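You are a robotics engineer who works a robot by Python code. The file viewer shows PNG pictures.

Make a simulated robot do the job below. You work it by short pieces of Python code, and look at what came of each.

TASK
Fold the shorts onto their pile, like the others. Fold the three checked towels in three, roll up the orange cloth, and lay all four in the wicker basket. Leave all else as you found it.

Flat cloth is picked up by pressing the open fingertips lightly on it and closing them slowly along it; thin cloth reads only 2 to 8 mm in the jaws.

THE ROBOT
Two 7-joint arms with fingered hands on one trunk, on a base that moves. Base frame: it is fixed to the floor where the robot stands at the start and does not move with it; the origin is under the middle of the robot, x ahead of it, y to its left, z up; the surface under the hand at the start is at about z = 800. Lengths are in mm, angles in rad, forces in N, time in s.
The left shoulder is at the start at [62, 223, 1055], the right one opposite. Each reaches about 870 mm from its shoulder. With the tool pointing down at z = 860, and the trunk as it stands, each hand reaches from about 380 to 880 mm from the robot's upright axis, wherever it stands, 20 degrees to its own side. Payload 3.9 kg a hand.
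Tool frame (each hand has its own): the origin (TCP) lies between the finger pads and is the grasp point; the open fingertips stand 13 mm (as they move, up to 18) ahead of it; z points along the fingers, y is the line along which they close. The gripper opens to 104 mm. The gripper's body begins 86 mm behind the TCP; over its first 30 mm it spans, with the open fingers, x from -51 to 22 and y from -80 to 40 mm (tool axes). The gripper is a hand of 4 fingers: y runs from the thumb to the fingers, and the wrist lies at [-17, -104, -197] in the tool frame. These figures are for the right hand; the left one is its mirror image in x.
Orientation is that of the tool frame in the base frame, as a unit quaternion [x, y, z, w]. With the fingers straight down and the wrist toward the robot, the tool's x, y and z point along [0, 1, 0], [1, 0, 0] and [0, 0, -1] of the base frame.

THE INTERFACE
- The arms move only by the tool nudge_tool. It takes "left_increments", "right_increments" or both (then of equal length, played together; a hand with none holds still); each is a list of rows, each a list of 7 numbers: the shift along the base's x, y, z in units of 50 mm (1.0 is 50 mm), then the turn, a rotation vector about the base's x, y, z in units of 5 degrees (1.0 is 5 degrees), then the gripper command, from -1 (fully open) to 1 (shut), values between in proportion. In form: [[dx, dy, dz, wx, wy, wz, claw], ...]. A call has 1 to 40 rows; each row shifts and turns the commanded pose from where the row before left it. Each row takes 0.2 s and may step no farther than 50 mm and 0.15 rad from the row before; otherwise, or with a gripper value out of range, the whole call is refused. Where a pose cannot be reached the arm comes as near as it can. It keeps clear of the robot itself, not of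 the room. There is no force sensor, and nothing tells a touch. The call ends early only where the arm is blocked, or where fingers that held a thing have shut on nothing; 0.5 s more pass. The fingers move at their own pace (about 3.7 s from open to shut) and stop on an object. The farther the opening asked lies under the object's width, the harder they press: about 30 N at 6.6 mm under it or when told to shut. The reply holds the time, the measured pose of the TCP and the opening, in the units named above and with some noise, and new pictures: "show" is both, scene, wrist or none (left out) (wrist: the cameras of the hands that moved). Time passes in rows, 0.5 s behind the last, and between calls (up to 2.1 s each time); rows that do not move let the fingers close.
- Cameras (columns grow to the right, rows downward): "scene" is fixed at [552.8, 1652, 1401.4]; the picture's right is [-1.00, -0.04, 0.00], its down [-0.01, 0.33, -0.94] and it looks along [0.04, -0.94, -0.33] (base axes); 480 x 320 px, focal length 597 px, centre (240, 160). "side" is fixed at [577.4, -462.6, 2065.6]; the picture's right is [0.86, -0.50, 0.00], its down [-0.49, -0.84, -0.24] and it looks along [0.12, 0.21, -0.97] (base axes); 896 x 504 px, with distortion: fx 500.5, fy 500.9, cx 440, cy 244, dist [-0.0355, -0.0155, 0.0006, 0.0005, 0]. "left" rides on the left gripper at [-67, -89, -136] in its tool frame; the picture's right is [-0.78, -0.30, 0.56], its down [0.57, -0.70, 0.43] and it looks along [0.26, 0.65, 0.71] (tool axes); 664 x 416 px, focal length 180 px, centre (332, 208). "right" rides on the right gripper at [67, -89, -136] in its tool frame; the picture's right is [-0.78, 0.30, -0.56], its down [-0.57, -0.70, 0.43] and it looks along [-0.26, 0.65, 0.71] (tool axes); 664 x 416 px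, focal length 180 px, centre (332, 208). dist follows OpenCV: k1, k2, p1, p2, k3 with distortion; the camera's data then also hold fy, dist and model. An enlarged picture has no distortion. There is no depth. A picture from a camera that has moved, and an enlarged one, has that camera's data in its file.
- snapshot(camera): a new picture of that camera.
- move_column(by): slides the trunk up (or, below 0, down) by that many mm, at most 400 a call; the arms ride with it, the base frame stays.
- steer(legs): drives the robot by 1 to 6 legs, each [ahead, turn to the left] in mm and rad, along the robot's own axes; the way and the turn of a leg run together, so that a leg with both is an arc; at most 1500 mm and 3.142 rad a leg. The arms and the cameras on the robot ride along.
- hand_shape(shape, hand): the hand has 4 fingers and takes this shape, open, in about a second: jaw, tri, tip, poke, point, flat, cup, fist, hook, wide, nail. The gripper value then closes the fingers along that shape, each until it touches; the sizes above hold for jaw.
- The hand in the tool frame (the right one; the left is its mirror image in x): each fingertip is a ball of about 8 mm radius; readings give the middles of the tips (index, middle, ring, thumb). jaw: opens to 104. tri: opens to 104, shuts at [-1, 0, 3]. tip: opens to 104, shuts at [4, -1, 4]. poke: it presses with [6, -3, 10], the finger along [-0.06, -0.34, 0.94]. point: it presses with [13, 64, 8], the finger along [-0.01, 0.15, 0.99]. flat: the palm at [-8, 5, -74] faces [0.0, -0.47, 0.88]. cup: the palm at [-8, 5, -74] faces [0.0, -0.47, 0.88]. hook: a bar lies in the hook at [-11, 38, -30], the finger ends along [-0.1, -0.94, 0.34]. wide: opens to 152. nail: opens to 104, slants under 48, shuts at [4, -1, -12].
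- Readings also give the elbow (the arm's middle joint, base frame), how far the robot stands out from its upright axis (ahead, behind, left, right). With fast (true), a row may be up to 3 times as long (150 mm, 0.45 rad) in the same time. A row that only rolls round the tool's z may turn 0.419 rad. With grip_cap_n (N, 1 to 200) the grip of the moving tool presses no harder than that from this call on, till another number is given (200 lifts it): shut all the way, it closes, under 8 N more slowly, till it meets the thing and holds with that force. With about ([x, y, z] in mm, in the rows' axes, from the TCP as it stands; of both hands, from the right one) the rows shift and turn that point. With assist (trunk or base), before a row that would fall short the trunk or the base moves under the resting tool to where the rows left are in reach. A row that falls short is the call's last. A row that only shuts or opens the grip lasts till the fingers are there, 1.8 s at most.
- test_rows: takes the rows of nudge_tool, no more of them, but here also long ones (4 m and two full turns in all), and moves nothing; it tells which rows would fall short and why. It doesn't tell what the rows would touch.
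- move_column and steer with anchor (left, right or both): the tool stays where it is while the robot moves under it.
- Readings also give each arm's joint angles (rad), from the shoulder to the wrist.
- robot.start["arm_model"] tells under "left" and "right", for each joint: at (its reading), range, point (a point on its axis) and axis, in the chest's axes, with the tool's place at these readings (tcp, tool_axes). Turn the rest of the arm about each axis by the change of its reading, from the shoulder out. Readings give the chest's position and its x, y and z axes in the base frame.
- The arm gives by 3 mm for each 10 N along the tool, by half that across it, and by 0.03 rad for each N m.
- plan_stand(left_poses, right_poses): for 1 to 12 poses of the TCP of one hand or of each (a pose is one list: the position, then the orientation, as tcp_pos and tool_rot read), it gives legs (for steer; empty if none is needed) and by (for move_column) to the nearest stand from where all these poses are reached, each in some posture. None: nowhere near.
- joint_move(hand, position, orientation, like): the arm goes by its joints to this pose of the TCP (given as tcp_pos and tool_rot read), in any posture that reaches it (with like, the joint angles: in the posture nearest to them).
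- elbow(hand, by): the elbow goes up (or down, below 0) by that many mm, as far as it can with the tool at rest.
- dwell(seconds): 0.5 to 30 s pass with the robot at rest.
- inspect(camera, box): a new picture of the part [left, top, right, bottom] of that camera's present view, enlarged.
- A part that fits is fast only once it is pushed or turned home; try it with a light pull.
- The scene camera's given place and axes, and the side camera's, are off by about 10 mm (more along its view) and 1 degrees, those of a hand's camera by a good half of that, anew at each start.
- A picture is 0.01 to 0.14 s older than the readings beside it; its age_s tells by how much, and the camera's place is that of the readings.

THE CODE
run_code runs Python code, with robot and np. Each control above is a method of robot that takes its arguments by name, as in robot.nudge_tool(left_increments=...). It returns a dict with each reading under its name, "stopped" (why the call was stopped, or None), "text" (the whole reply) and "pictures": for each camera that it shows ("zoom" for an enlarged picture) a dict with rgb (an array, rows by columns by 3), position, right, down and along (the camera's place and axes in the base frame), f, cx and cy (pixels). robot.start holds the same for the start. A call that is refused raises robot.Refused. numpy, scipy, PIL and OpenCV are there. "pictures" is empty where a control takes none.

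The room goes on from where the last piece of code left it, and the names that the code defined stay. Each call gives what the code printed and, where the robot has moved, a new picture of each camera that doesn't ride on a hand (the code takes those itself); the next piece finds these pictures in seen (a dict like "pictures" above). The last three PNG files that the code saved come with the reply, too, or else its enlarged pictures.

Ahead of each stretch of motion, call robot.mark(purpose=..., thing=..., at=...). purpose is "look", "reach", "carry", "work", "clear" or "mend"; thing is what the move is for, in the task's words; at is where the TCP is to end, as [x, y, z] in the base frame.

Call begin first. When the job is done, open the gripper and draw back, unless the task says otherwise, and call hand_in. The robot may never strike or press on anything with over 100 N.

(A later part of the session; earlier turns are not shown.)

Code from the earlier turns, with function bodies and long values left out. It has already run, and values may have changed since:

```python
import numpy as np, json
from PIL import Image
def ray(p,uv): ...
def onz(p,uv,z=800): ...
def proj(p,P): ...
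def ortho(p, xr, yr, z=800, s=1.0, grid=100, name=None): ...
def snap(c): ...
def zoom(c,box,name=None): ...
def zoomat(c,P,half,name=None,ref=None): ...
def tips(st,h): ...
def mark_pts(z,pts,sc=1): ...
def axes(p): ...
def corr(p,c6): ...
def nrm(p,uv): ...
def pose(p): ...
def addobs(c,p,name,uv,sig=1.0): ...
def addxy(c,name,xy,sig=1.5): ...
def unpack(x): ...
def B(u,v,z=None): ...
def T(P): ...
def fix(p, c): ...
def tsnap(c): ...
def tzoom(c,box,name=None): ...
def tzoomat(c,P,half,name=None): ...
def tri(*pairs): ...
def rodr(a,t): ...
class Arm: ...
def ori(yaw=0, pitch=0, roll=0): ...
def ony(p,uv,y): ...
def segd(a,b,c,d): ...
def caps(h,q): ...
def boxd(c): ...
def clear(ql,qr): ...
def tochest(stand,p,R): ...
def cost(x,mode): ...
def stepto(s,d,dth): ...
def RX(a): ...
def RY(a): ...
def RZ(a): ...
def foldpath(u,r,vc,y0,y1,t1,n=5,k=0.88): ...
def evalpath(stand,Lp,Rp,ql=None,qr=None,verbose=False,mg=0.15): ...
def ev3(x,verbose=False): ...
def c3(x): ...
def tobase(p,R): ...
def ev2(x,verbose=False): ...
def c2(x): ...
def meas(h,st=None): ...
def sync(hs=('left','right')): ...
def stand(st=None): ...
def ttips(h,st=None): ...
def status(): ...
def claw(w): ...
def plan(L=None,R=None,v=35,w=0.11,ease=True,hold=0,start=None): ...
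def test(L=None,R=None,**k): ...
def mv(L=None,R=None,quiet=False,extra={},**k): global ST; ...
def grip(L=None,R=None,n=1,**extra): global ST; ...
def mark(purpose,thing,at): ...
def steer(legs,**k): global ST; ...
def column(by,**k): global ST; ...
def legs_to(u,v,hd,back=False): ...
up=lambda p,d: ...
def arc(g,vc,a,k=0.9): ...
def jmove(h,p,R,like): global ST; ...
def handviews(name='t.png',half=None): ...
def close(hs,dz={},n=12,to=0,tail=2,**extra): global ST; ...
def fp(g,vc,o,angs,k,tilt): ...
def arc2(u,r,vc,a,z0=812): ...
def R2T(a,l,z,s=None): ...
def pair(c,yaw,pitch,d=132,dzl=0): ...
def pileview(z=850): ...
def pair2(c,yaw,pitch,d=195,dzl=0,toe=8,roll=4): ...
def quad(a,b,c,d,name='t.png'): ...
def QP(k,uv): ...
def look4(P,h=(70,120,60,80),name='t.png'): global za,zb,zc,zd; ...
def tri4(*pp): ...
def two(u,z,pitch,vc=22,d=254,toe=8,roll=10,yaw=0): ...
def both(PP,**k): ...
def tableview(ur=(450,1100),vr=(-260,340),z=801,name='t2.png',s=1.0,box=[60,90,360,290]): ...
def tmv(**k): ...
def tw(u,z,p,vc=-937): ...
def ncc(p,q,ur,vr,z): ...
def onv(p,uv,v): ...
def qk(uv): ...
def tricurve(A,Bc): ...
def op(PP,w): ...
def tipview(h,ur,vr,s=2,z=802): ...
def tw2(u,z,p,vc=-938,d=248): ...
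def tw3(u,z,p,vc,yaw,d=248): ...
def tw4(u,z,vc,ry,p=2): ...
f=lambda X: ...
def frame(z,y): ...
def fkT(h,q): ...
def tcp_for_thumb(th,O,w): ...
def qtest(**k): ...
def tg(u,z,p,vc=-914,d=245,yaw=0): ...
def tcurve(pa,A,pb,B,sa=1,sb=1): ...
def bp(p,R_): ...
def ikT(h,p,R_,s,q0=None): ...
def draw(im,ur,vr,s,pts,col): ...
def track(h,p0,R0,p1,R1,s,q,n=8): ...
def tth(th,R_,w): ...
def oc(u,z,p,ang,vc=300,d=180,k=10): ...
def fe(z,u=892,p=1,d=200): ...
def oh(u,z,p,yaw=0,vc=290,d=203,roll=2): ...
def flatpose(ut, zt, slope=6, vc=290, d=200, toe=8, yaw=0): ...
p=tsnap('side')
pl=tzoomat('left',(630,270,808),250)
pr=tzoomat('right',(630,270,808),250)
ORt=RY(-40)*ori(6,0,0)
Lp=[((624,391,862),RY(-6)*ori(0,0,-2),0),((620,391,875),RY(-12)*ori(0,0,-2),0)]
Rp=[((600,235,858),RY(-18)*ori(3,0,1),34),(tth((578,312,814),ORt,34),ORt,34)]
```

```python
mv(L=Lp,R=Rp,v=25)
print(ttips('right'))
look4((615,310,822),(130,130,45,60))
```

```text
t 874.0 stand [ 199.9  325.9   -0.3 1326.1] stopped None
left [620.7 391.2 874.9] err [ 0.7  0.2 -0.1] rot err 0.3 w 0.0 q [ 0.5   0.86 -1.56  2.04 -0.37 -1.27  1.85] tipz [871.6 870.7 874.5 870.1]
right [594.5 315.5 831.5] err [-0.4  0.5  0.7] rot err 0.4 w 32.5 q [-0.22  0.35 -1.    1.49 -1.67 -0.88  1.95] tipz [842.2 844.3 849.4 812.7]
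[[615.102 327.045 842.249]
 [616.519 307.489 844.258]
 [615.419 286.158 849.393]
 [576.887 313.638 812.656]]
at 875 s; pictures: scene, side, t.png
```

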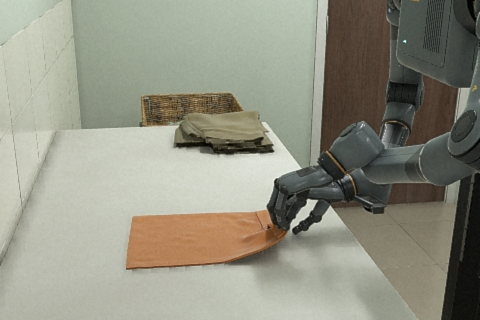

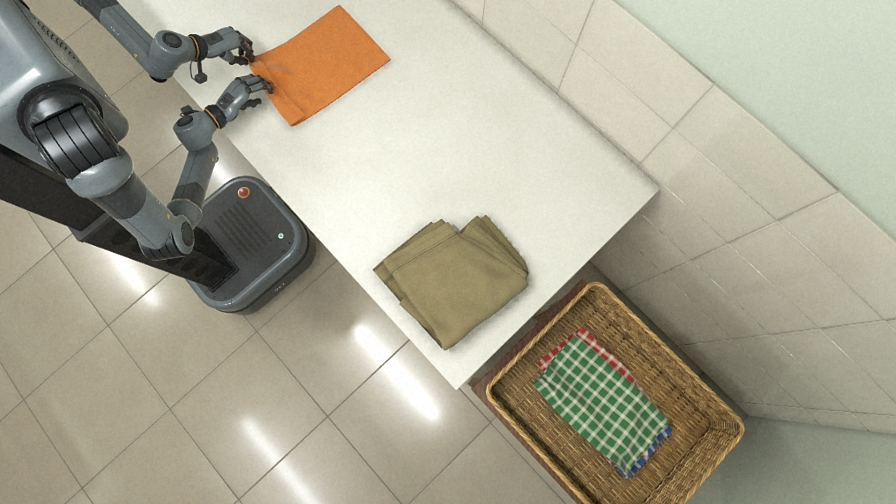

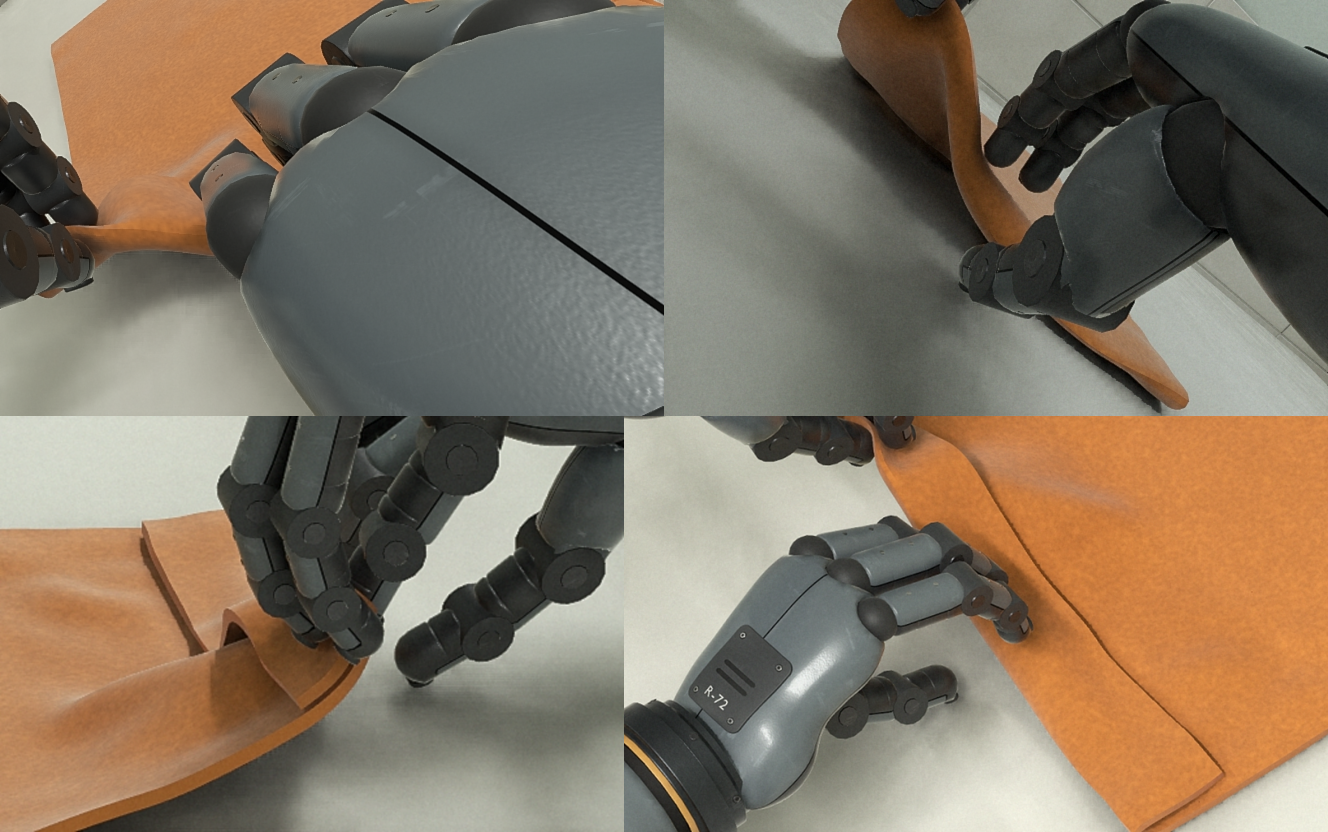

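```python
Cr=tricurve([(957,40),(962,100),(963,150),(975,195),(1000,235),(1075,325),(1130,362),(1178,400)],[(876,450),(884,475),(915,525),(945,572),(982,625),(1040,708),(1100,792),(1128,830)])
```

```text
(957, 40) [621. 371. 865.] [0.0, 0.0] [890. 485.]
(962, 100) [617. 353. 848.] [0.1, 0.1] [922. 536.]
(963, 150) [615. 339. 832.] [0.1, 0.1] [948. 577.]
(975, 195) [613. 323. 821.] [0.0, 0.0] [976. 617.]
(1000, 235) [610. 303. 815.] [0.2, 0.2] [1002.  654.]
(1075, 325) [604. 252. 806.] [0.1, 0.1] [1067.  745.]
(1130, 362) [600. 222. 810.] [0.0, 0.0] [1098.  789.]
(1178, 400) [596. 195. 811.] [0.8, 0.8] [1128.  830.]
at 875 s; pictures: none, as the robot has not moved
```

```python
ORt=RY(-42)*ori(2,0,3)
tmv(R=[(tth((596,328,812),ORt,46),ORt,46),(tth((630,324,812),ORt,46),ORt,46)],v=12)
print(ttips('right'))
look4((625,310,822),(130,130,45,60))
```

```text
7 rows: every row is in reach
right fingertips at the last pose, as now bent (base frame): [[580.0, 475.0, 847.0], [586.0, 456.0, 846.0], [590.0, 435.0, 850.0], [546.0, 456.0, 814.0]]
t 879.3 stand [ 200.3  326.1   -0.3 1326.1] stopped None
left [620.9 391.2 874.9] err [ 0.9  0.2 -0.1] rot err 0.3 w 0.0 q [ 0.5   0.86 -1.56  2.04 -0.37 -1.27  1.85] tipz [871.5 870.7 874.5 870.1]
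right [651.1 326.1 833. ] err [ 0.2  0.7 -0.6] rot err 0.3 w 42.6 q [-0.1   0.29 -0.96  1.38 -1.65 -0.84  2.06] tipz [850.5 849.7 852.9 810.2]
[[675.589 337.628 850.488]
 [677.361 316.706 849.694]
 [676.254 295.55  852.891]
 [629.77  324.661 810.21 ]]
at 881 s; pictures: scene, side, t.png
```

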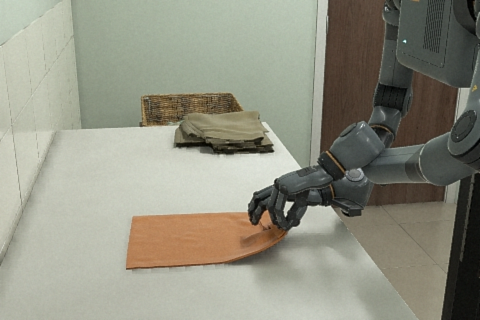

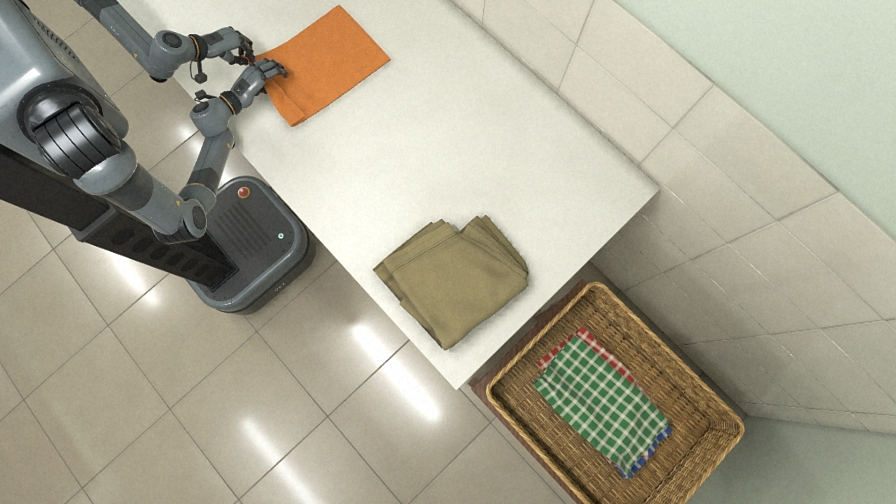

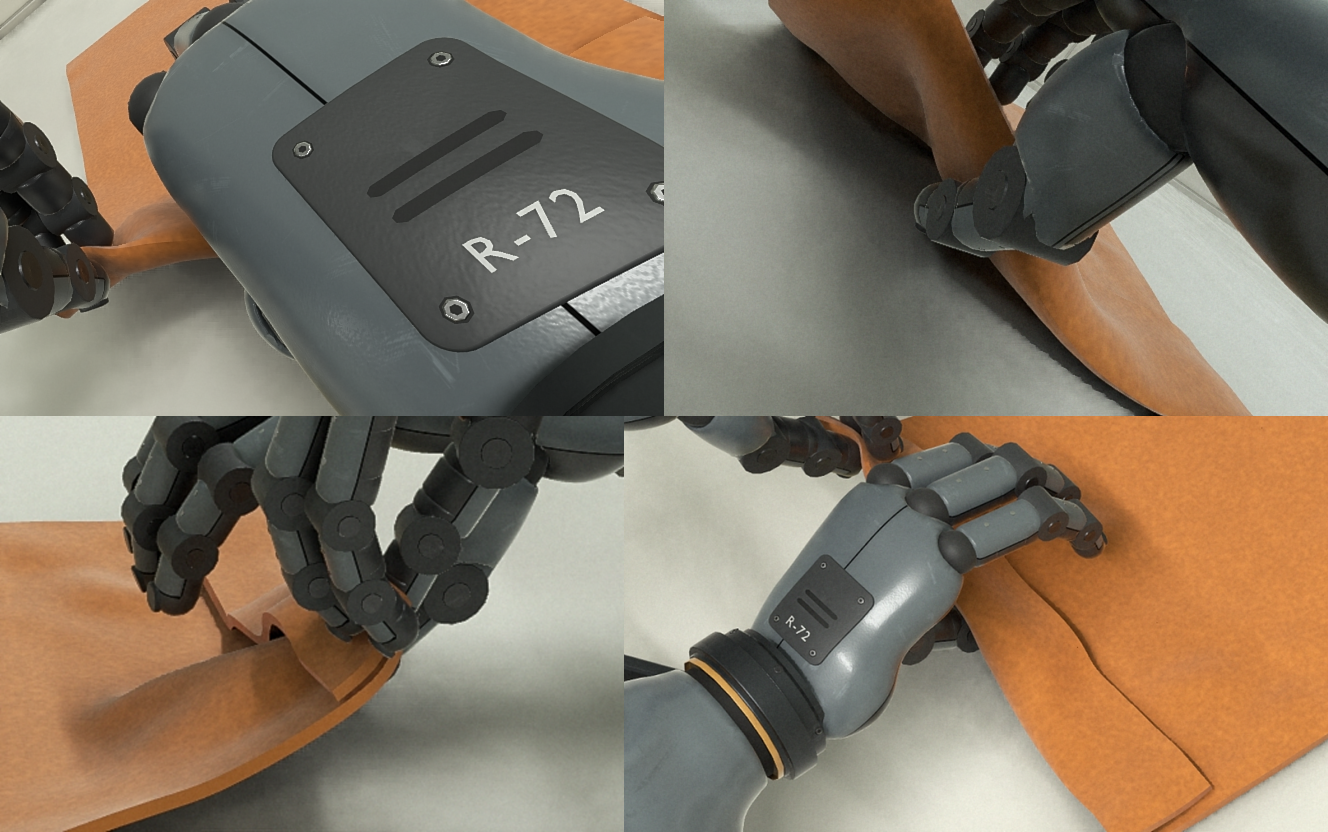

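```python
tmv(L=[((623,391,862),RY(-12)*ori(0,0,-2),0)],R=[(tth((634,262,815),ORt,46),ORt,46)],v=12)
print(ttips('right'))
look4((625,260,822),(130,130,45,60))
```

```text
7 rows: every row is in reach
left fingertips at the last pose, as now bent (base frame): [[532.0, 513.0, 859.0], [529.0, 531.0, 859.0], [516.0, 547.0, 861.0], [516.0, 518.0, 858.0]]
right fingertips at the last pose, as now bent (base frame): [[602.0, 418.0, 853.0], [608.0, 398.0, 853.0], [612.0, 377.0, 857.0], [560.0, 396.0, 813.0]]
t 884.6 stand [ 200.   325.8   -0.3 1326.1] stopped None
left [623.5 390.9 862. ] err [ 0.5 -0.1  0. ] rot err 0.3 w 0.0 q [ 0.5   0.84 -1.56  1.99 -0.39 -1.24  1.86] tipz [858.7 857.8 861.6 857.5]
right [655.  263.7 836.5] err [ 0.1  0.3 -0.1] rot err 0.3 w 42.6 q [-0.13  0.46 -0.92  1.49 -1.62 -0.79  2.13] tipz [854.  853.2 856.4 813. ]
[[679.535 275.225 853.988]
 [681.307 254.302 853.194]
 [680.2   233.147 856.391]
 [632.573 262.903 813.005]]
at 886 s; pictures: scene, side, t.png
```

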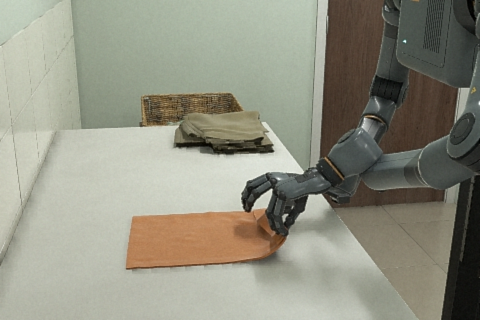

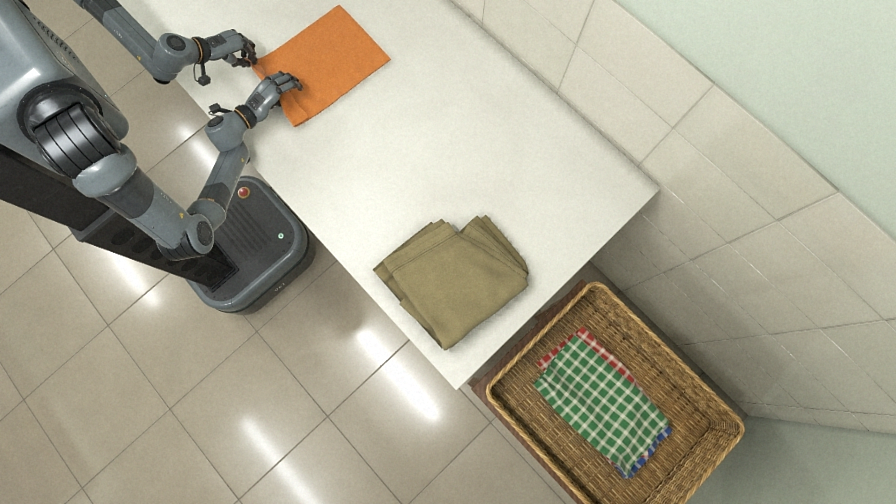

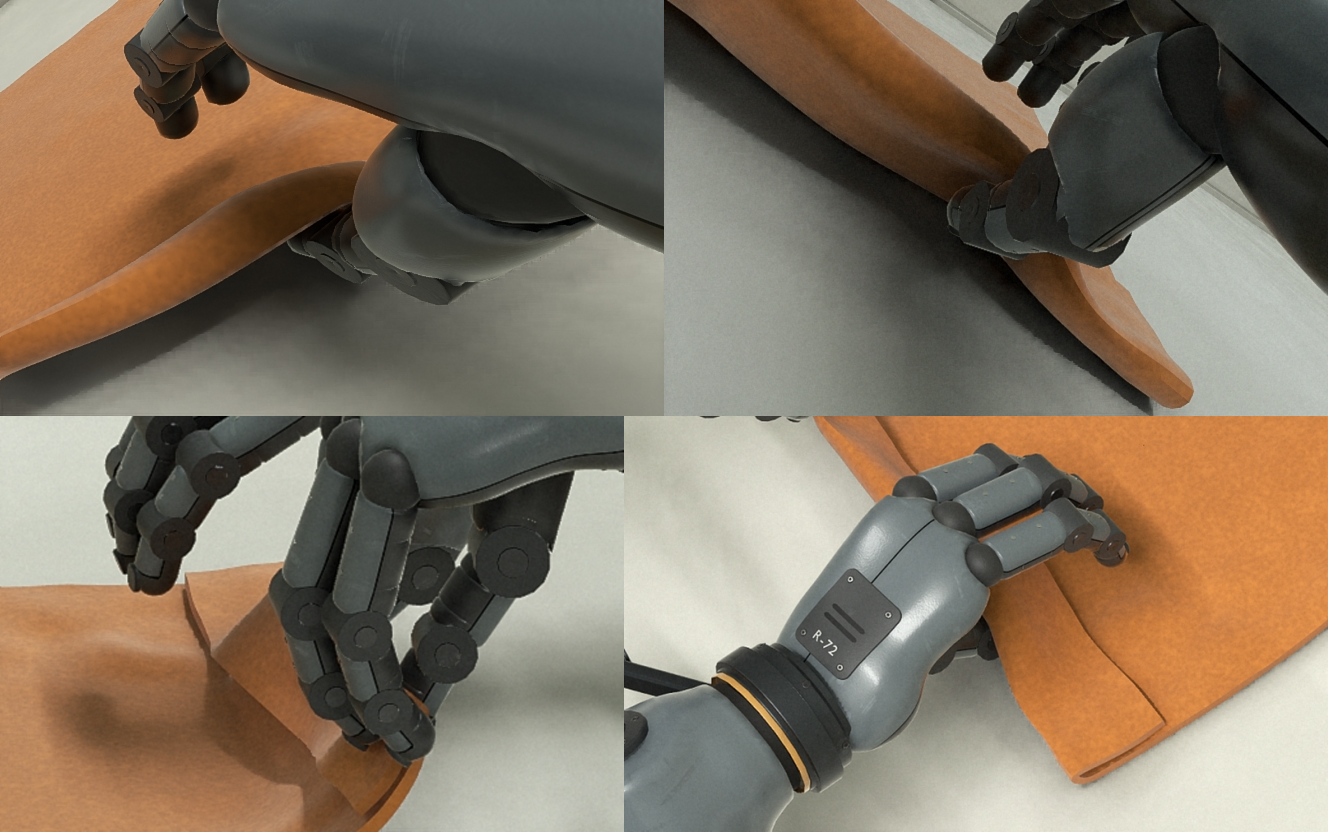

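```python
ORt=RY(-25)*ori(2,0,2)
tmv(L=[((627,391,855),RY(-5)*ori(0,0,-2),0)],R=[(tth((630,203,818),ORt,46),ORt,46)],v=12)
print(ttips('right'))
look4((635,230,825),(130,130,45,60))
```

```text
7 rows: every row is in reach
left fingertips at the last pose, as now bent (base frame): [[536.0, 514.0, 851.0], [532.0, 532.0, 850.0], [520.0, 548.0, 854.0], [519.0, 519.0, 851.0]]
right fingertips at the last pose, as now bent (base frame): [[621.0, 361.0, 842.0], [626.0, 341.0, 841.0], [631.0, 321.0, 845.0], [568.0, 337.0, 816.0]]
t 890.0 stand [ 200.2  325.9   -0.3 1326.9] stopped None
left [627.4 390.8 855.1] err [ 0.4 -0.2  0.1] rot err 0.5 w 0.0 q [ 0.55  0.84 -1.54  2.   -0.2  -1.21  1.79] tipz [850.7 849.9 854.7 851. ]
right [656.9 205.2 831.9] err [ 0.6  0.7 -0.6] rot err 0.2 w 42.6 q [-0.22  0.53 -0.78  1.7  -1.05 -0.62  1.6 ] tipz [841.5 840.6 844.3 815.8]
[[685.422 216.675 841.457]
 [686.766 195.725 840.558]
 [686.49  174.633 844.309]
 [628.637 204.247 815.809]]
at 891 s; pictures: scene, side, t.png
```

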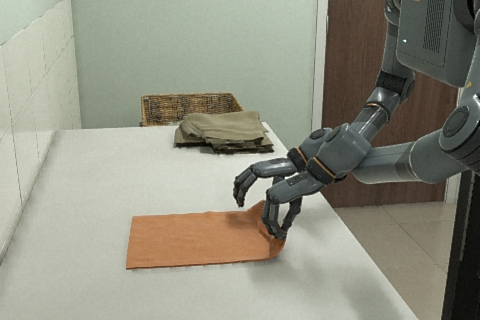

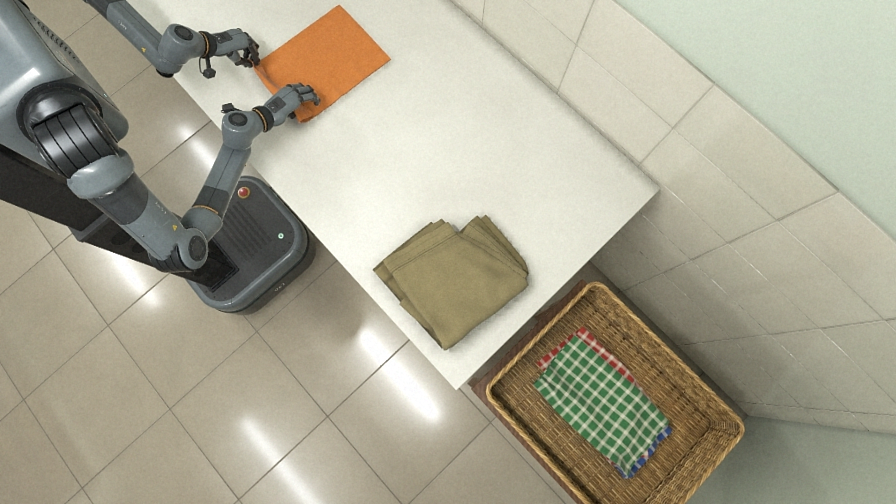

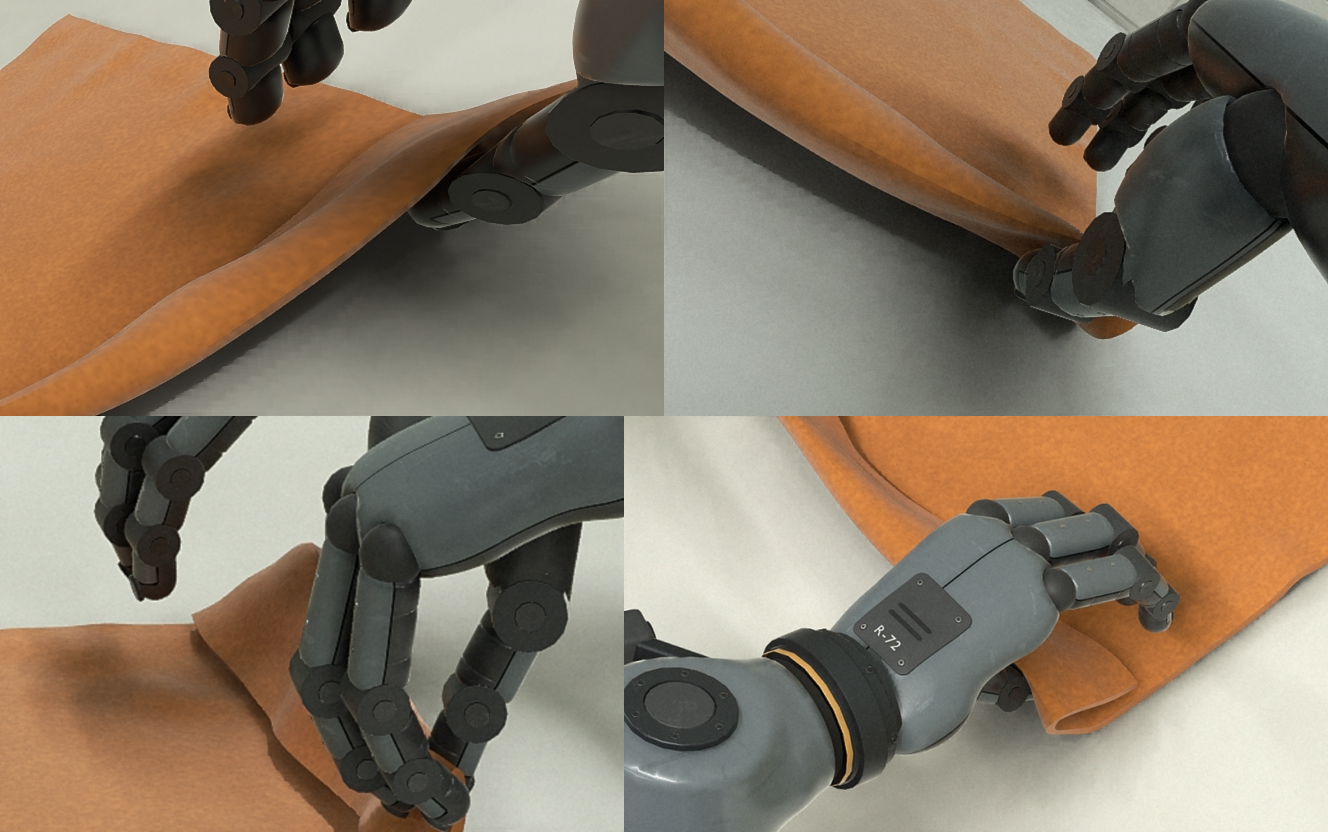

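```python
mv(R=[((637,204,826),ORt,0)],v=3,ease=False,quiet=True)
grip(R=0,n=1)
print(ttips('right'))
look4((635,260,825),(170,170,45,70))
```

```text
t 896.1 stand [ 200.1  326.1   -0.3 1326.9] stopped None
left [627.2 391.1 854.9] err [ 0.2  0.1 -0.1] rot err 0.5 w 0.0 q [ 0.55  0.84 -1.54  2.   -0.2  -1.21  1.79] tipz [850.5 849.7 854.5 850.8]
right [637.6 203.7 826.2] err [ 0.6 -0.3  0.2] rot err 0.2 w 0.0 q [-0.26  0.54 -0.78  1.71 -1.12 -0.62  1.65] tipz [825.4 822.5 825.3 817.9]
[[644.408 211.149 825.359]
 [645.863 193.537 822.533]
 [638.991 175.062 825.285]
 [628.156 202.007 817.88 ]]
at 897 s; pictures: scene, side, t.png
```

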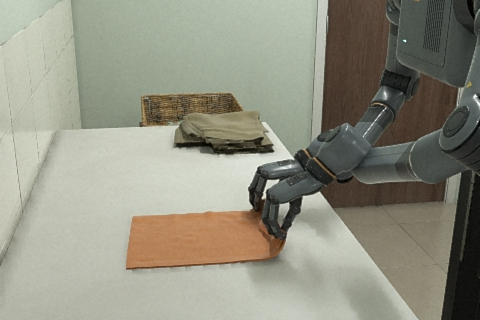

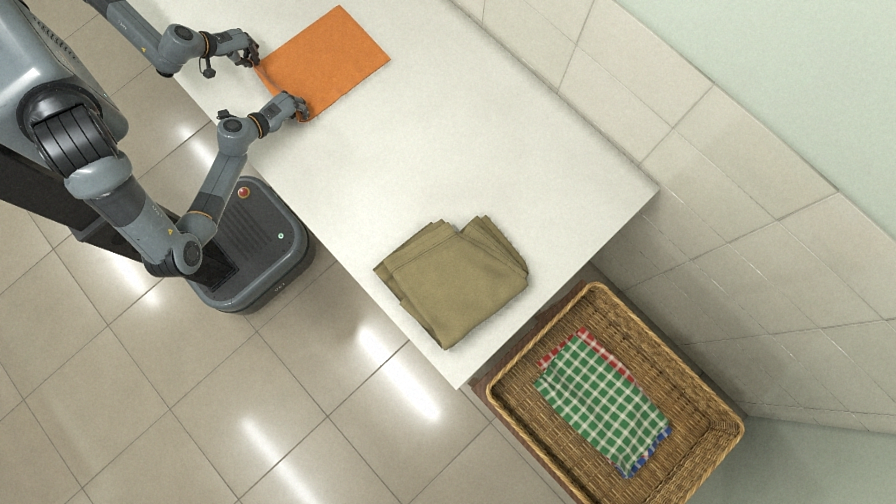

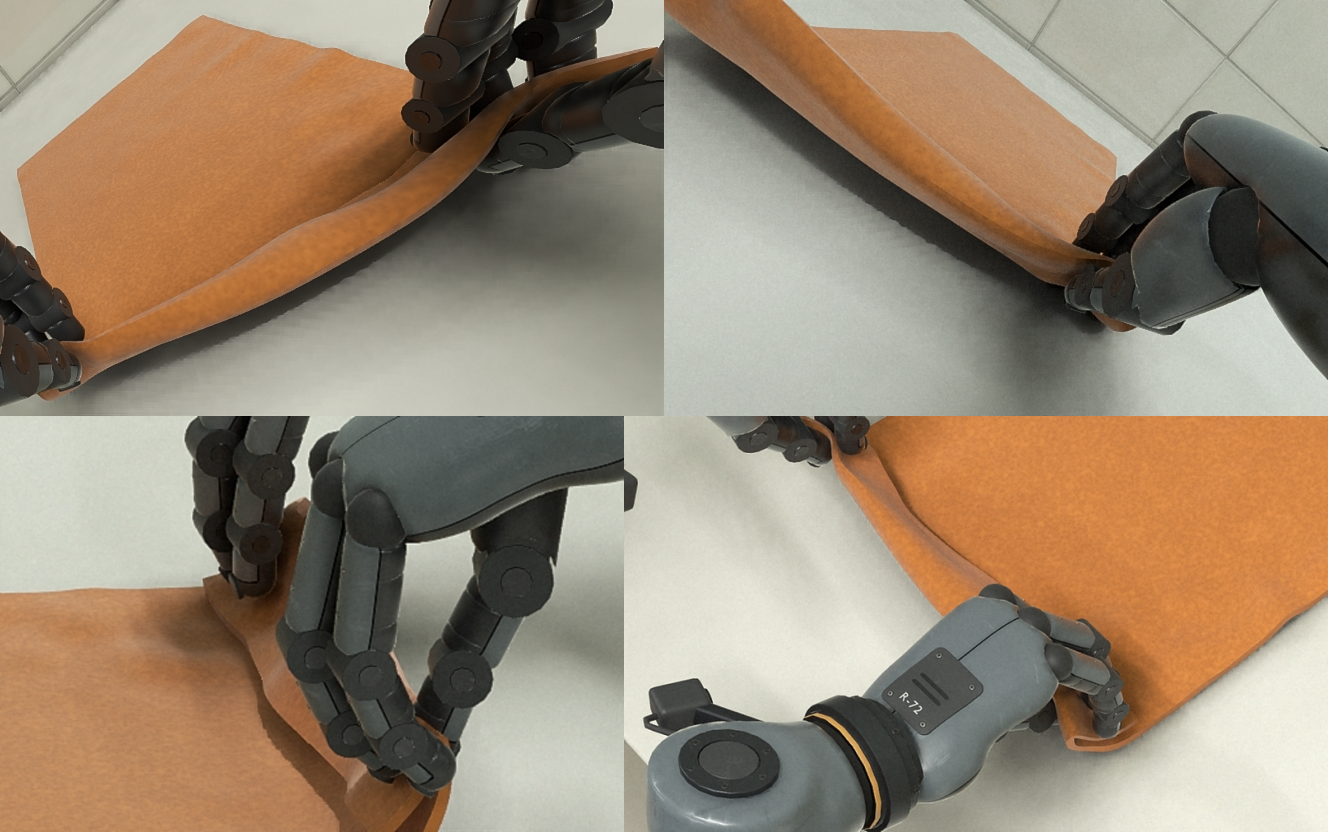

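```python
mark('work','orange cloth',(660,297,832))
def oL(p,toe=0): return RY(-p)*ori(-toe,0,-2)
def oR(p,toe=2): return RY(-p)*ori(toe,0,2)
Lp=[((640,391,856),oL(-12),0),((673,391,838),oL(-52),0)]
Rp=[((639,203,827),oR(-2),0),((648,202,829),oR(-50),0)]
tmv(L=Lp,R=Rp,v=14,w=0.1)
look4((660,290,820),(200,200,45,80))
```

```text
15 rows: every row is in reach
left fingertips at the last pose, as now bent (base frame): [[573.0, 523.0, 829.0], [569.0, 540.0, 829.0], [564.0, 558.0, 838.0], [563.0, 529.0, 843.0]]
right fingertips at the last pose, as now bent (base frame): [[587.0, 347.0, 822.0], [589.0, 329.0, 820.0], [593.0, 311.0, 827.0], [577.0, 336.0, 836.0]]
t 901.1 stand [ 200.   325.9   -0.3 1326.7] stopped None
left [673. 391. 838.] err [0. 0. 0.] rot err 0.2 w 0.0 q [ 0.91  0.52 -1.3   1.3   1.32 -1.36  0.95] tipz [829.4 828.7 837.8 842.3]
right [648.2 202.  829.1] err [0.2 0.  0.1] rot err 0.4 w 0.0 q [ 0.46  0.41 -0.73  1.42  0.8  -1.65  0.7 ] tipz [823.7 823.4 827.4 835.8]
at 902 s; pictures: scene, side, t.png
```

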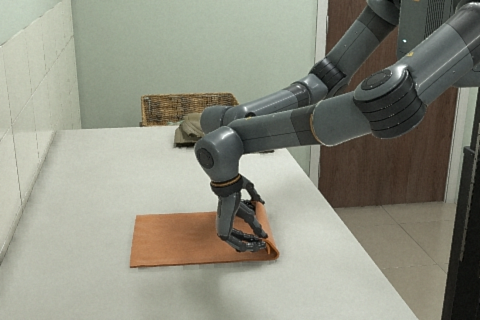

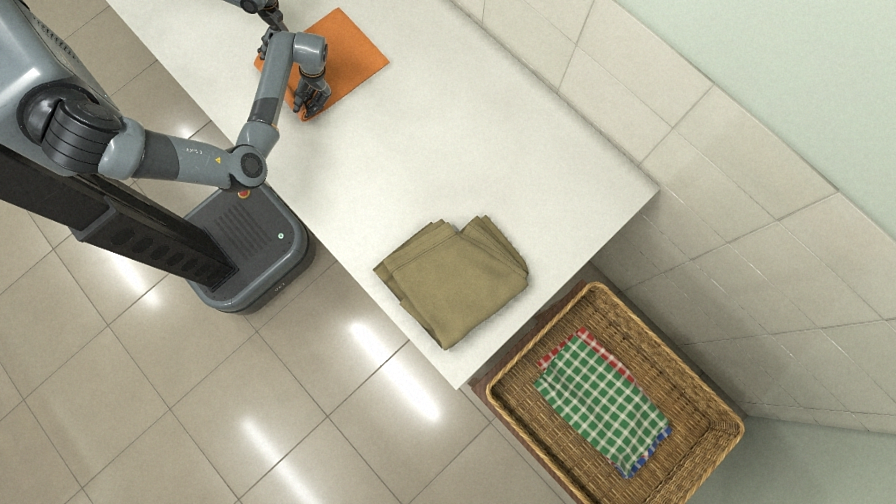

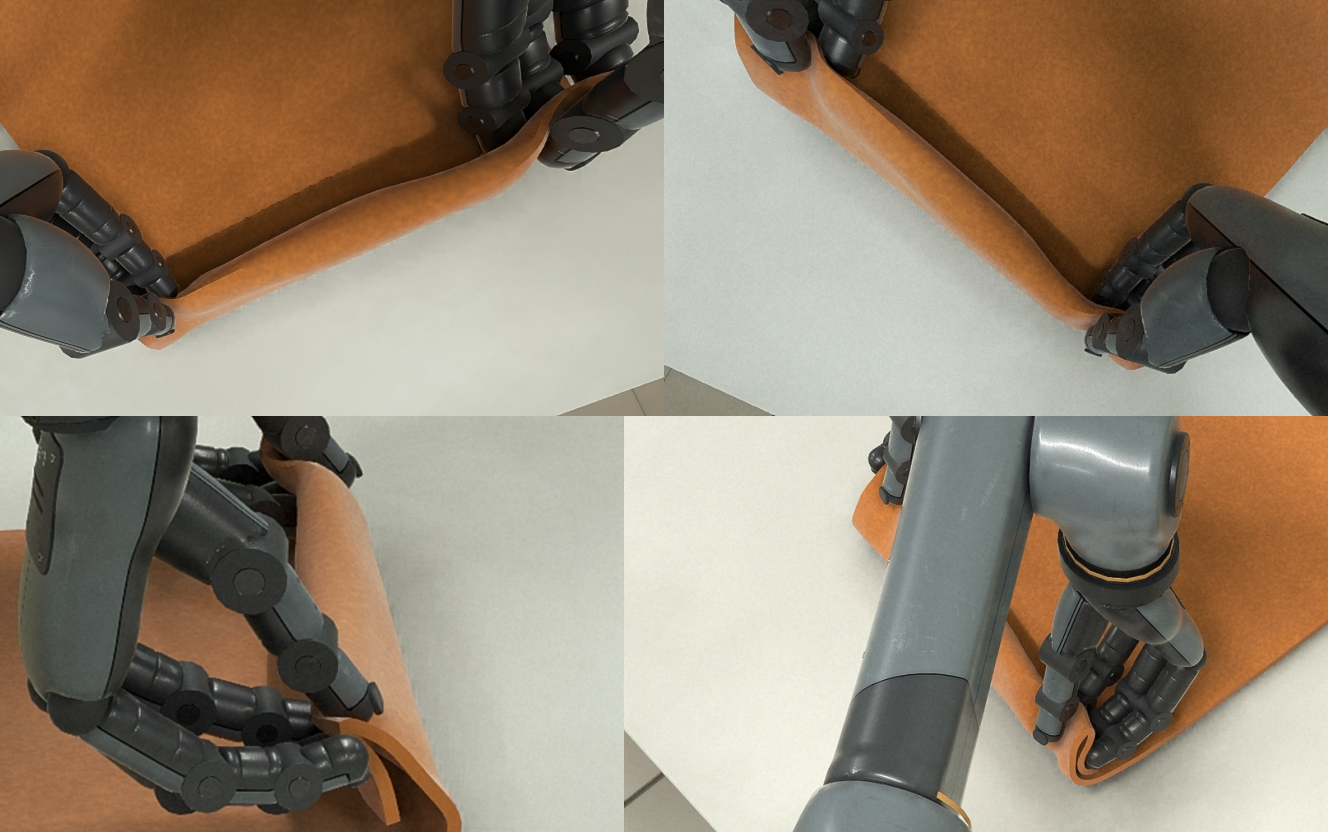

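```python
quad(tzoomat('left',(660,300,820),120),tzoomat('right',(660,300,820),120),tzoomat('scene',(662,415,818),26),tzoomat('side',(655,170,815),22))
```

```text
at 906 s; pictures: t.png
```

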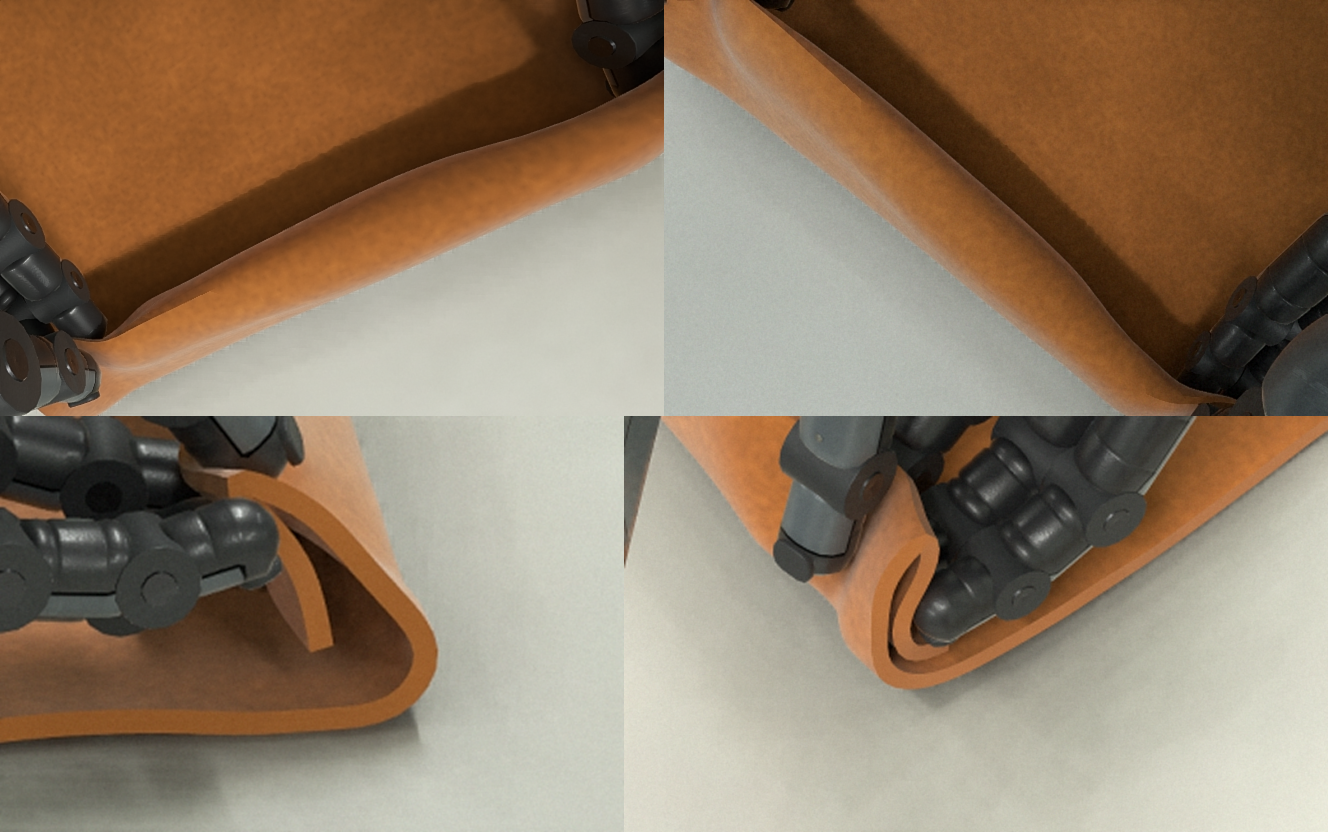

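```python
mark('work','orange cloth',(672,297,828))
Lp=[((680,391,829),oL(-60),0)]; Rp=[((661,202,826),oR(-60),0)]
tmv(L=Lp,R=Rp,v=8,w=0.06)
quad(tzoomat('left',(665,300,820),160),tzoomat('right',(665,300,820),160),tzoomat('scene',(668,415,818),26),tzoomat('side',(660,170,815),22))
```

```text
5 rows: every row is in reach
left fingertips at the last pose, as now bent (base frame): [[578.0, 524.0, 821.0], [574.0, 542.0, 820.0], [570.0, 559.0, 829.0], [571.0, 532.0, 835.0]]
right fingertips at the last pose, as now bent (base frame): [[597.0, 350.0, 821.0], [600.0, 332.0, 821.0], [605.0, 314.0, 824.0], [591.0, 339.0, 835.0]]
t 907.5 stand [ 199.9  326.1   -0.3 1326.7] stopped None
left [679.9 390.7 829.4] err [-0.1 -0.3  0.4] rot err 0.3 w 0.0 q [ 0.95  0.36 -1.28  0.98  1.44 -1.44  0.77] tipz [820.9 820.2 829.  834.7]
right [661.4 202.5 826.4] err [0.4 0.5 0.4] rot err 0.2 w 0.0 q [ 0.61  0.31 -0.73  1.1   0.92 -1.7   0.6 ] tipz [821.1 820.9 824.9 835. ]
at 909 s; pictures: scene, side, t.png
```

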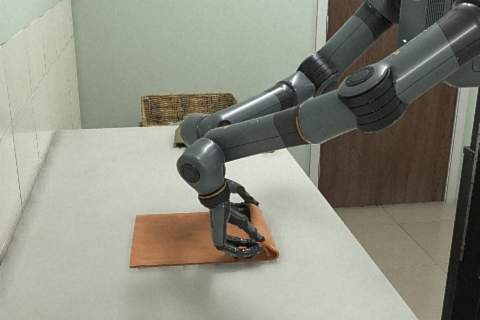

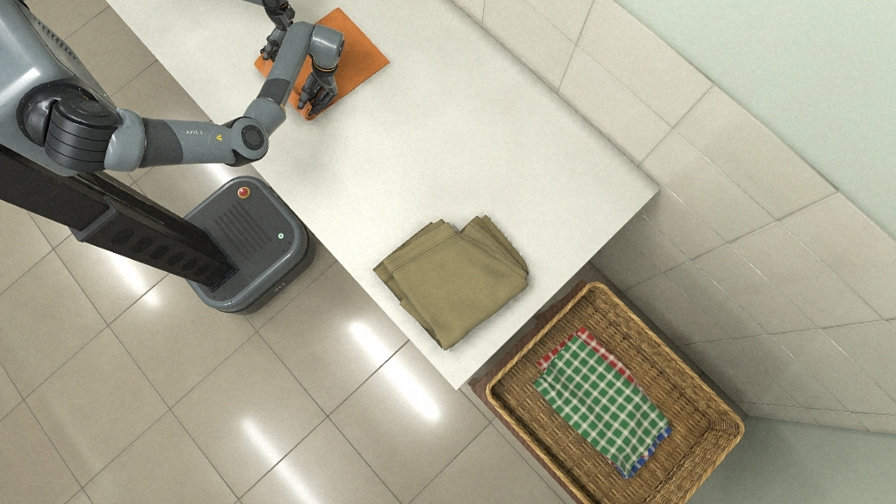

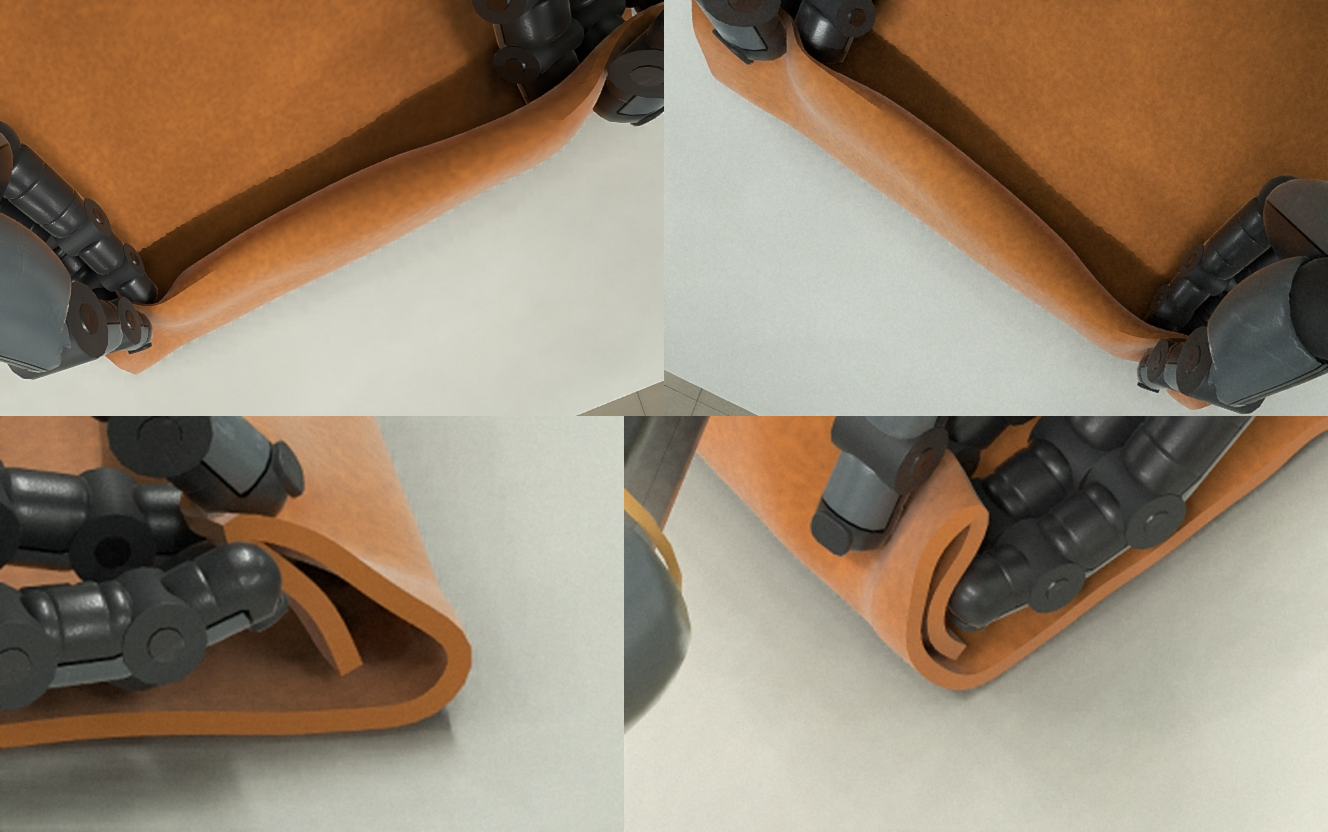

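```python
mark('clear','orange cloth',(712,297,838))
Lp=[((680,391,836),oL(-58),15)]; Rp=[((661,202,833),oR(-58),15)]
mv(L=Lp,R=Rp,v=2.5,ease=False,quiet=True)
Lp=[((715,391,835),oL(-55),15)]; Rp=[((712,202,835),oR(-55),15)]
tmv(L=Lp,R=Rp,v=10)
quad(tzoomat('left',(665,300,820),160),tzoomat('right',(665,300,820),160),tzoomat('scene',(672,415,818),26),tzoomat('side',(665,170,815),22))
```

```text
7 rows: every row is in reach
left fingertips at the last pose, as now bent (base frame): [[619.0, 532.0, 820.0], [615.0, 551.0, 819.0], [612.0, 571.0, 822.0], [600.0, 536.0, 847.0]]
right fingertips at the last pose, as now bent (base frame): [[654.0, 364.0, 820.0], [658.0, 345.0, 821.0], [665.0, 326.0, 821.0], [639.0, 351.0, 848.0]]
t 912.0 stand [ 200.   325.9   -0.3 1326.7] stopped None
left [714.9 390.6 835.5] err [-0.1 -0.4  0.5] rot err 0.6 w 15.7 q [ 0.99  0.31 -1.26  0.86  1.41 -1.41  0.72] tipz [820.9 820.6 821.2 847.8]
right [712.2 202.5 835.1] err [0.2 0.5 0.1] rot err 0.4 w 14.6 q [ 0.74  0.26 -0.74  0.91  0.91 -1.62  0.53] tipz [821.3 819.2 820.8 847.7]
at 912 s; pictures: scene, side, t.png
```

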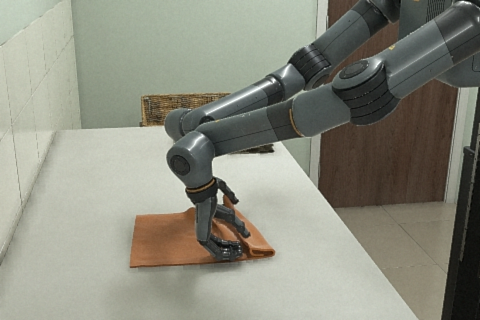

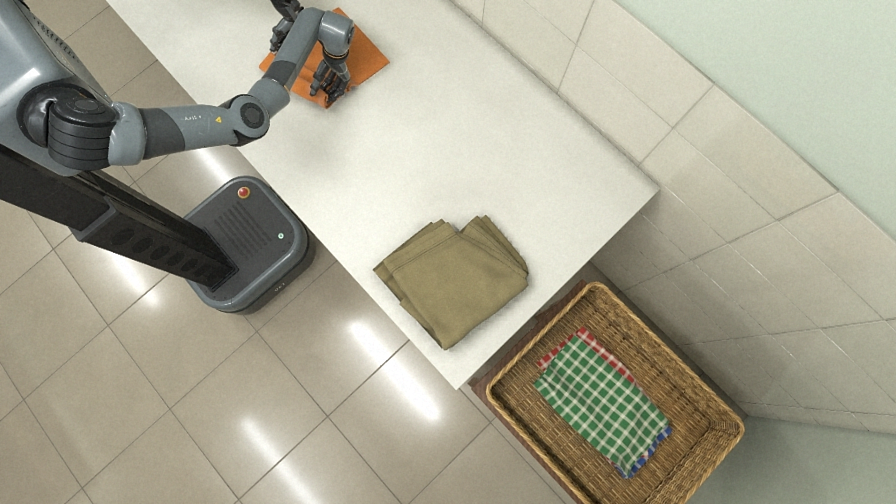

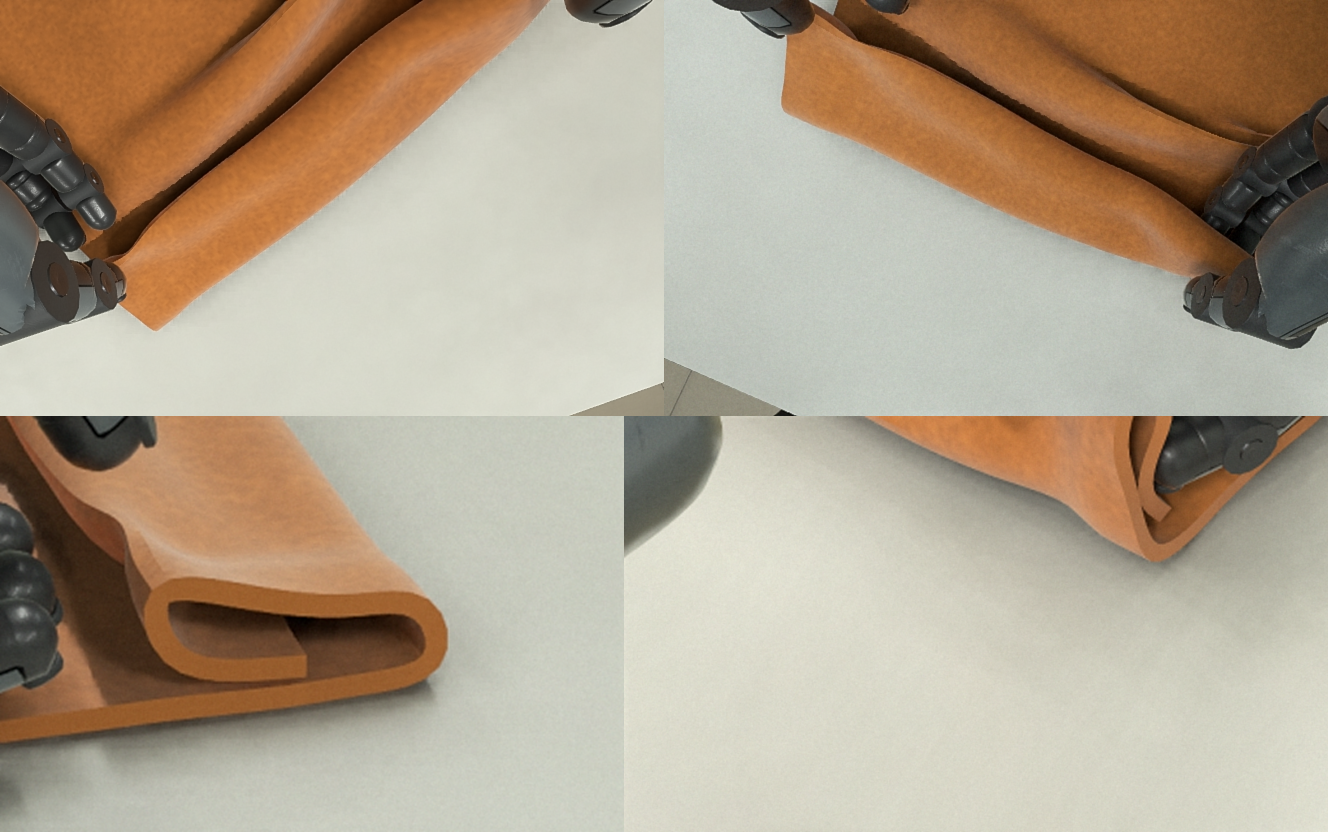

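```python
quad(tzoomat('left',(720,250,815),220),tzoomat('right',(720,250,815),260),tzoomat('scene',(740,200,818),45),tzoomat('side',(730,180,815),40))
print(ttips('right'))
```

```text
[[717.743 211.346 821.271]
 [718.156 191.919 819.173]
 [720.701 172.297 820.849]
 [698.947 202.151 847.674]]
at 912 s; pictures: t.png
```

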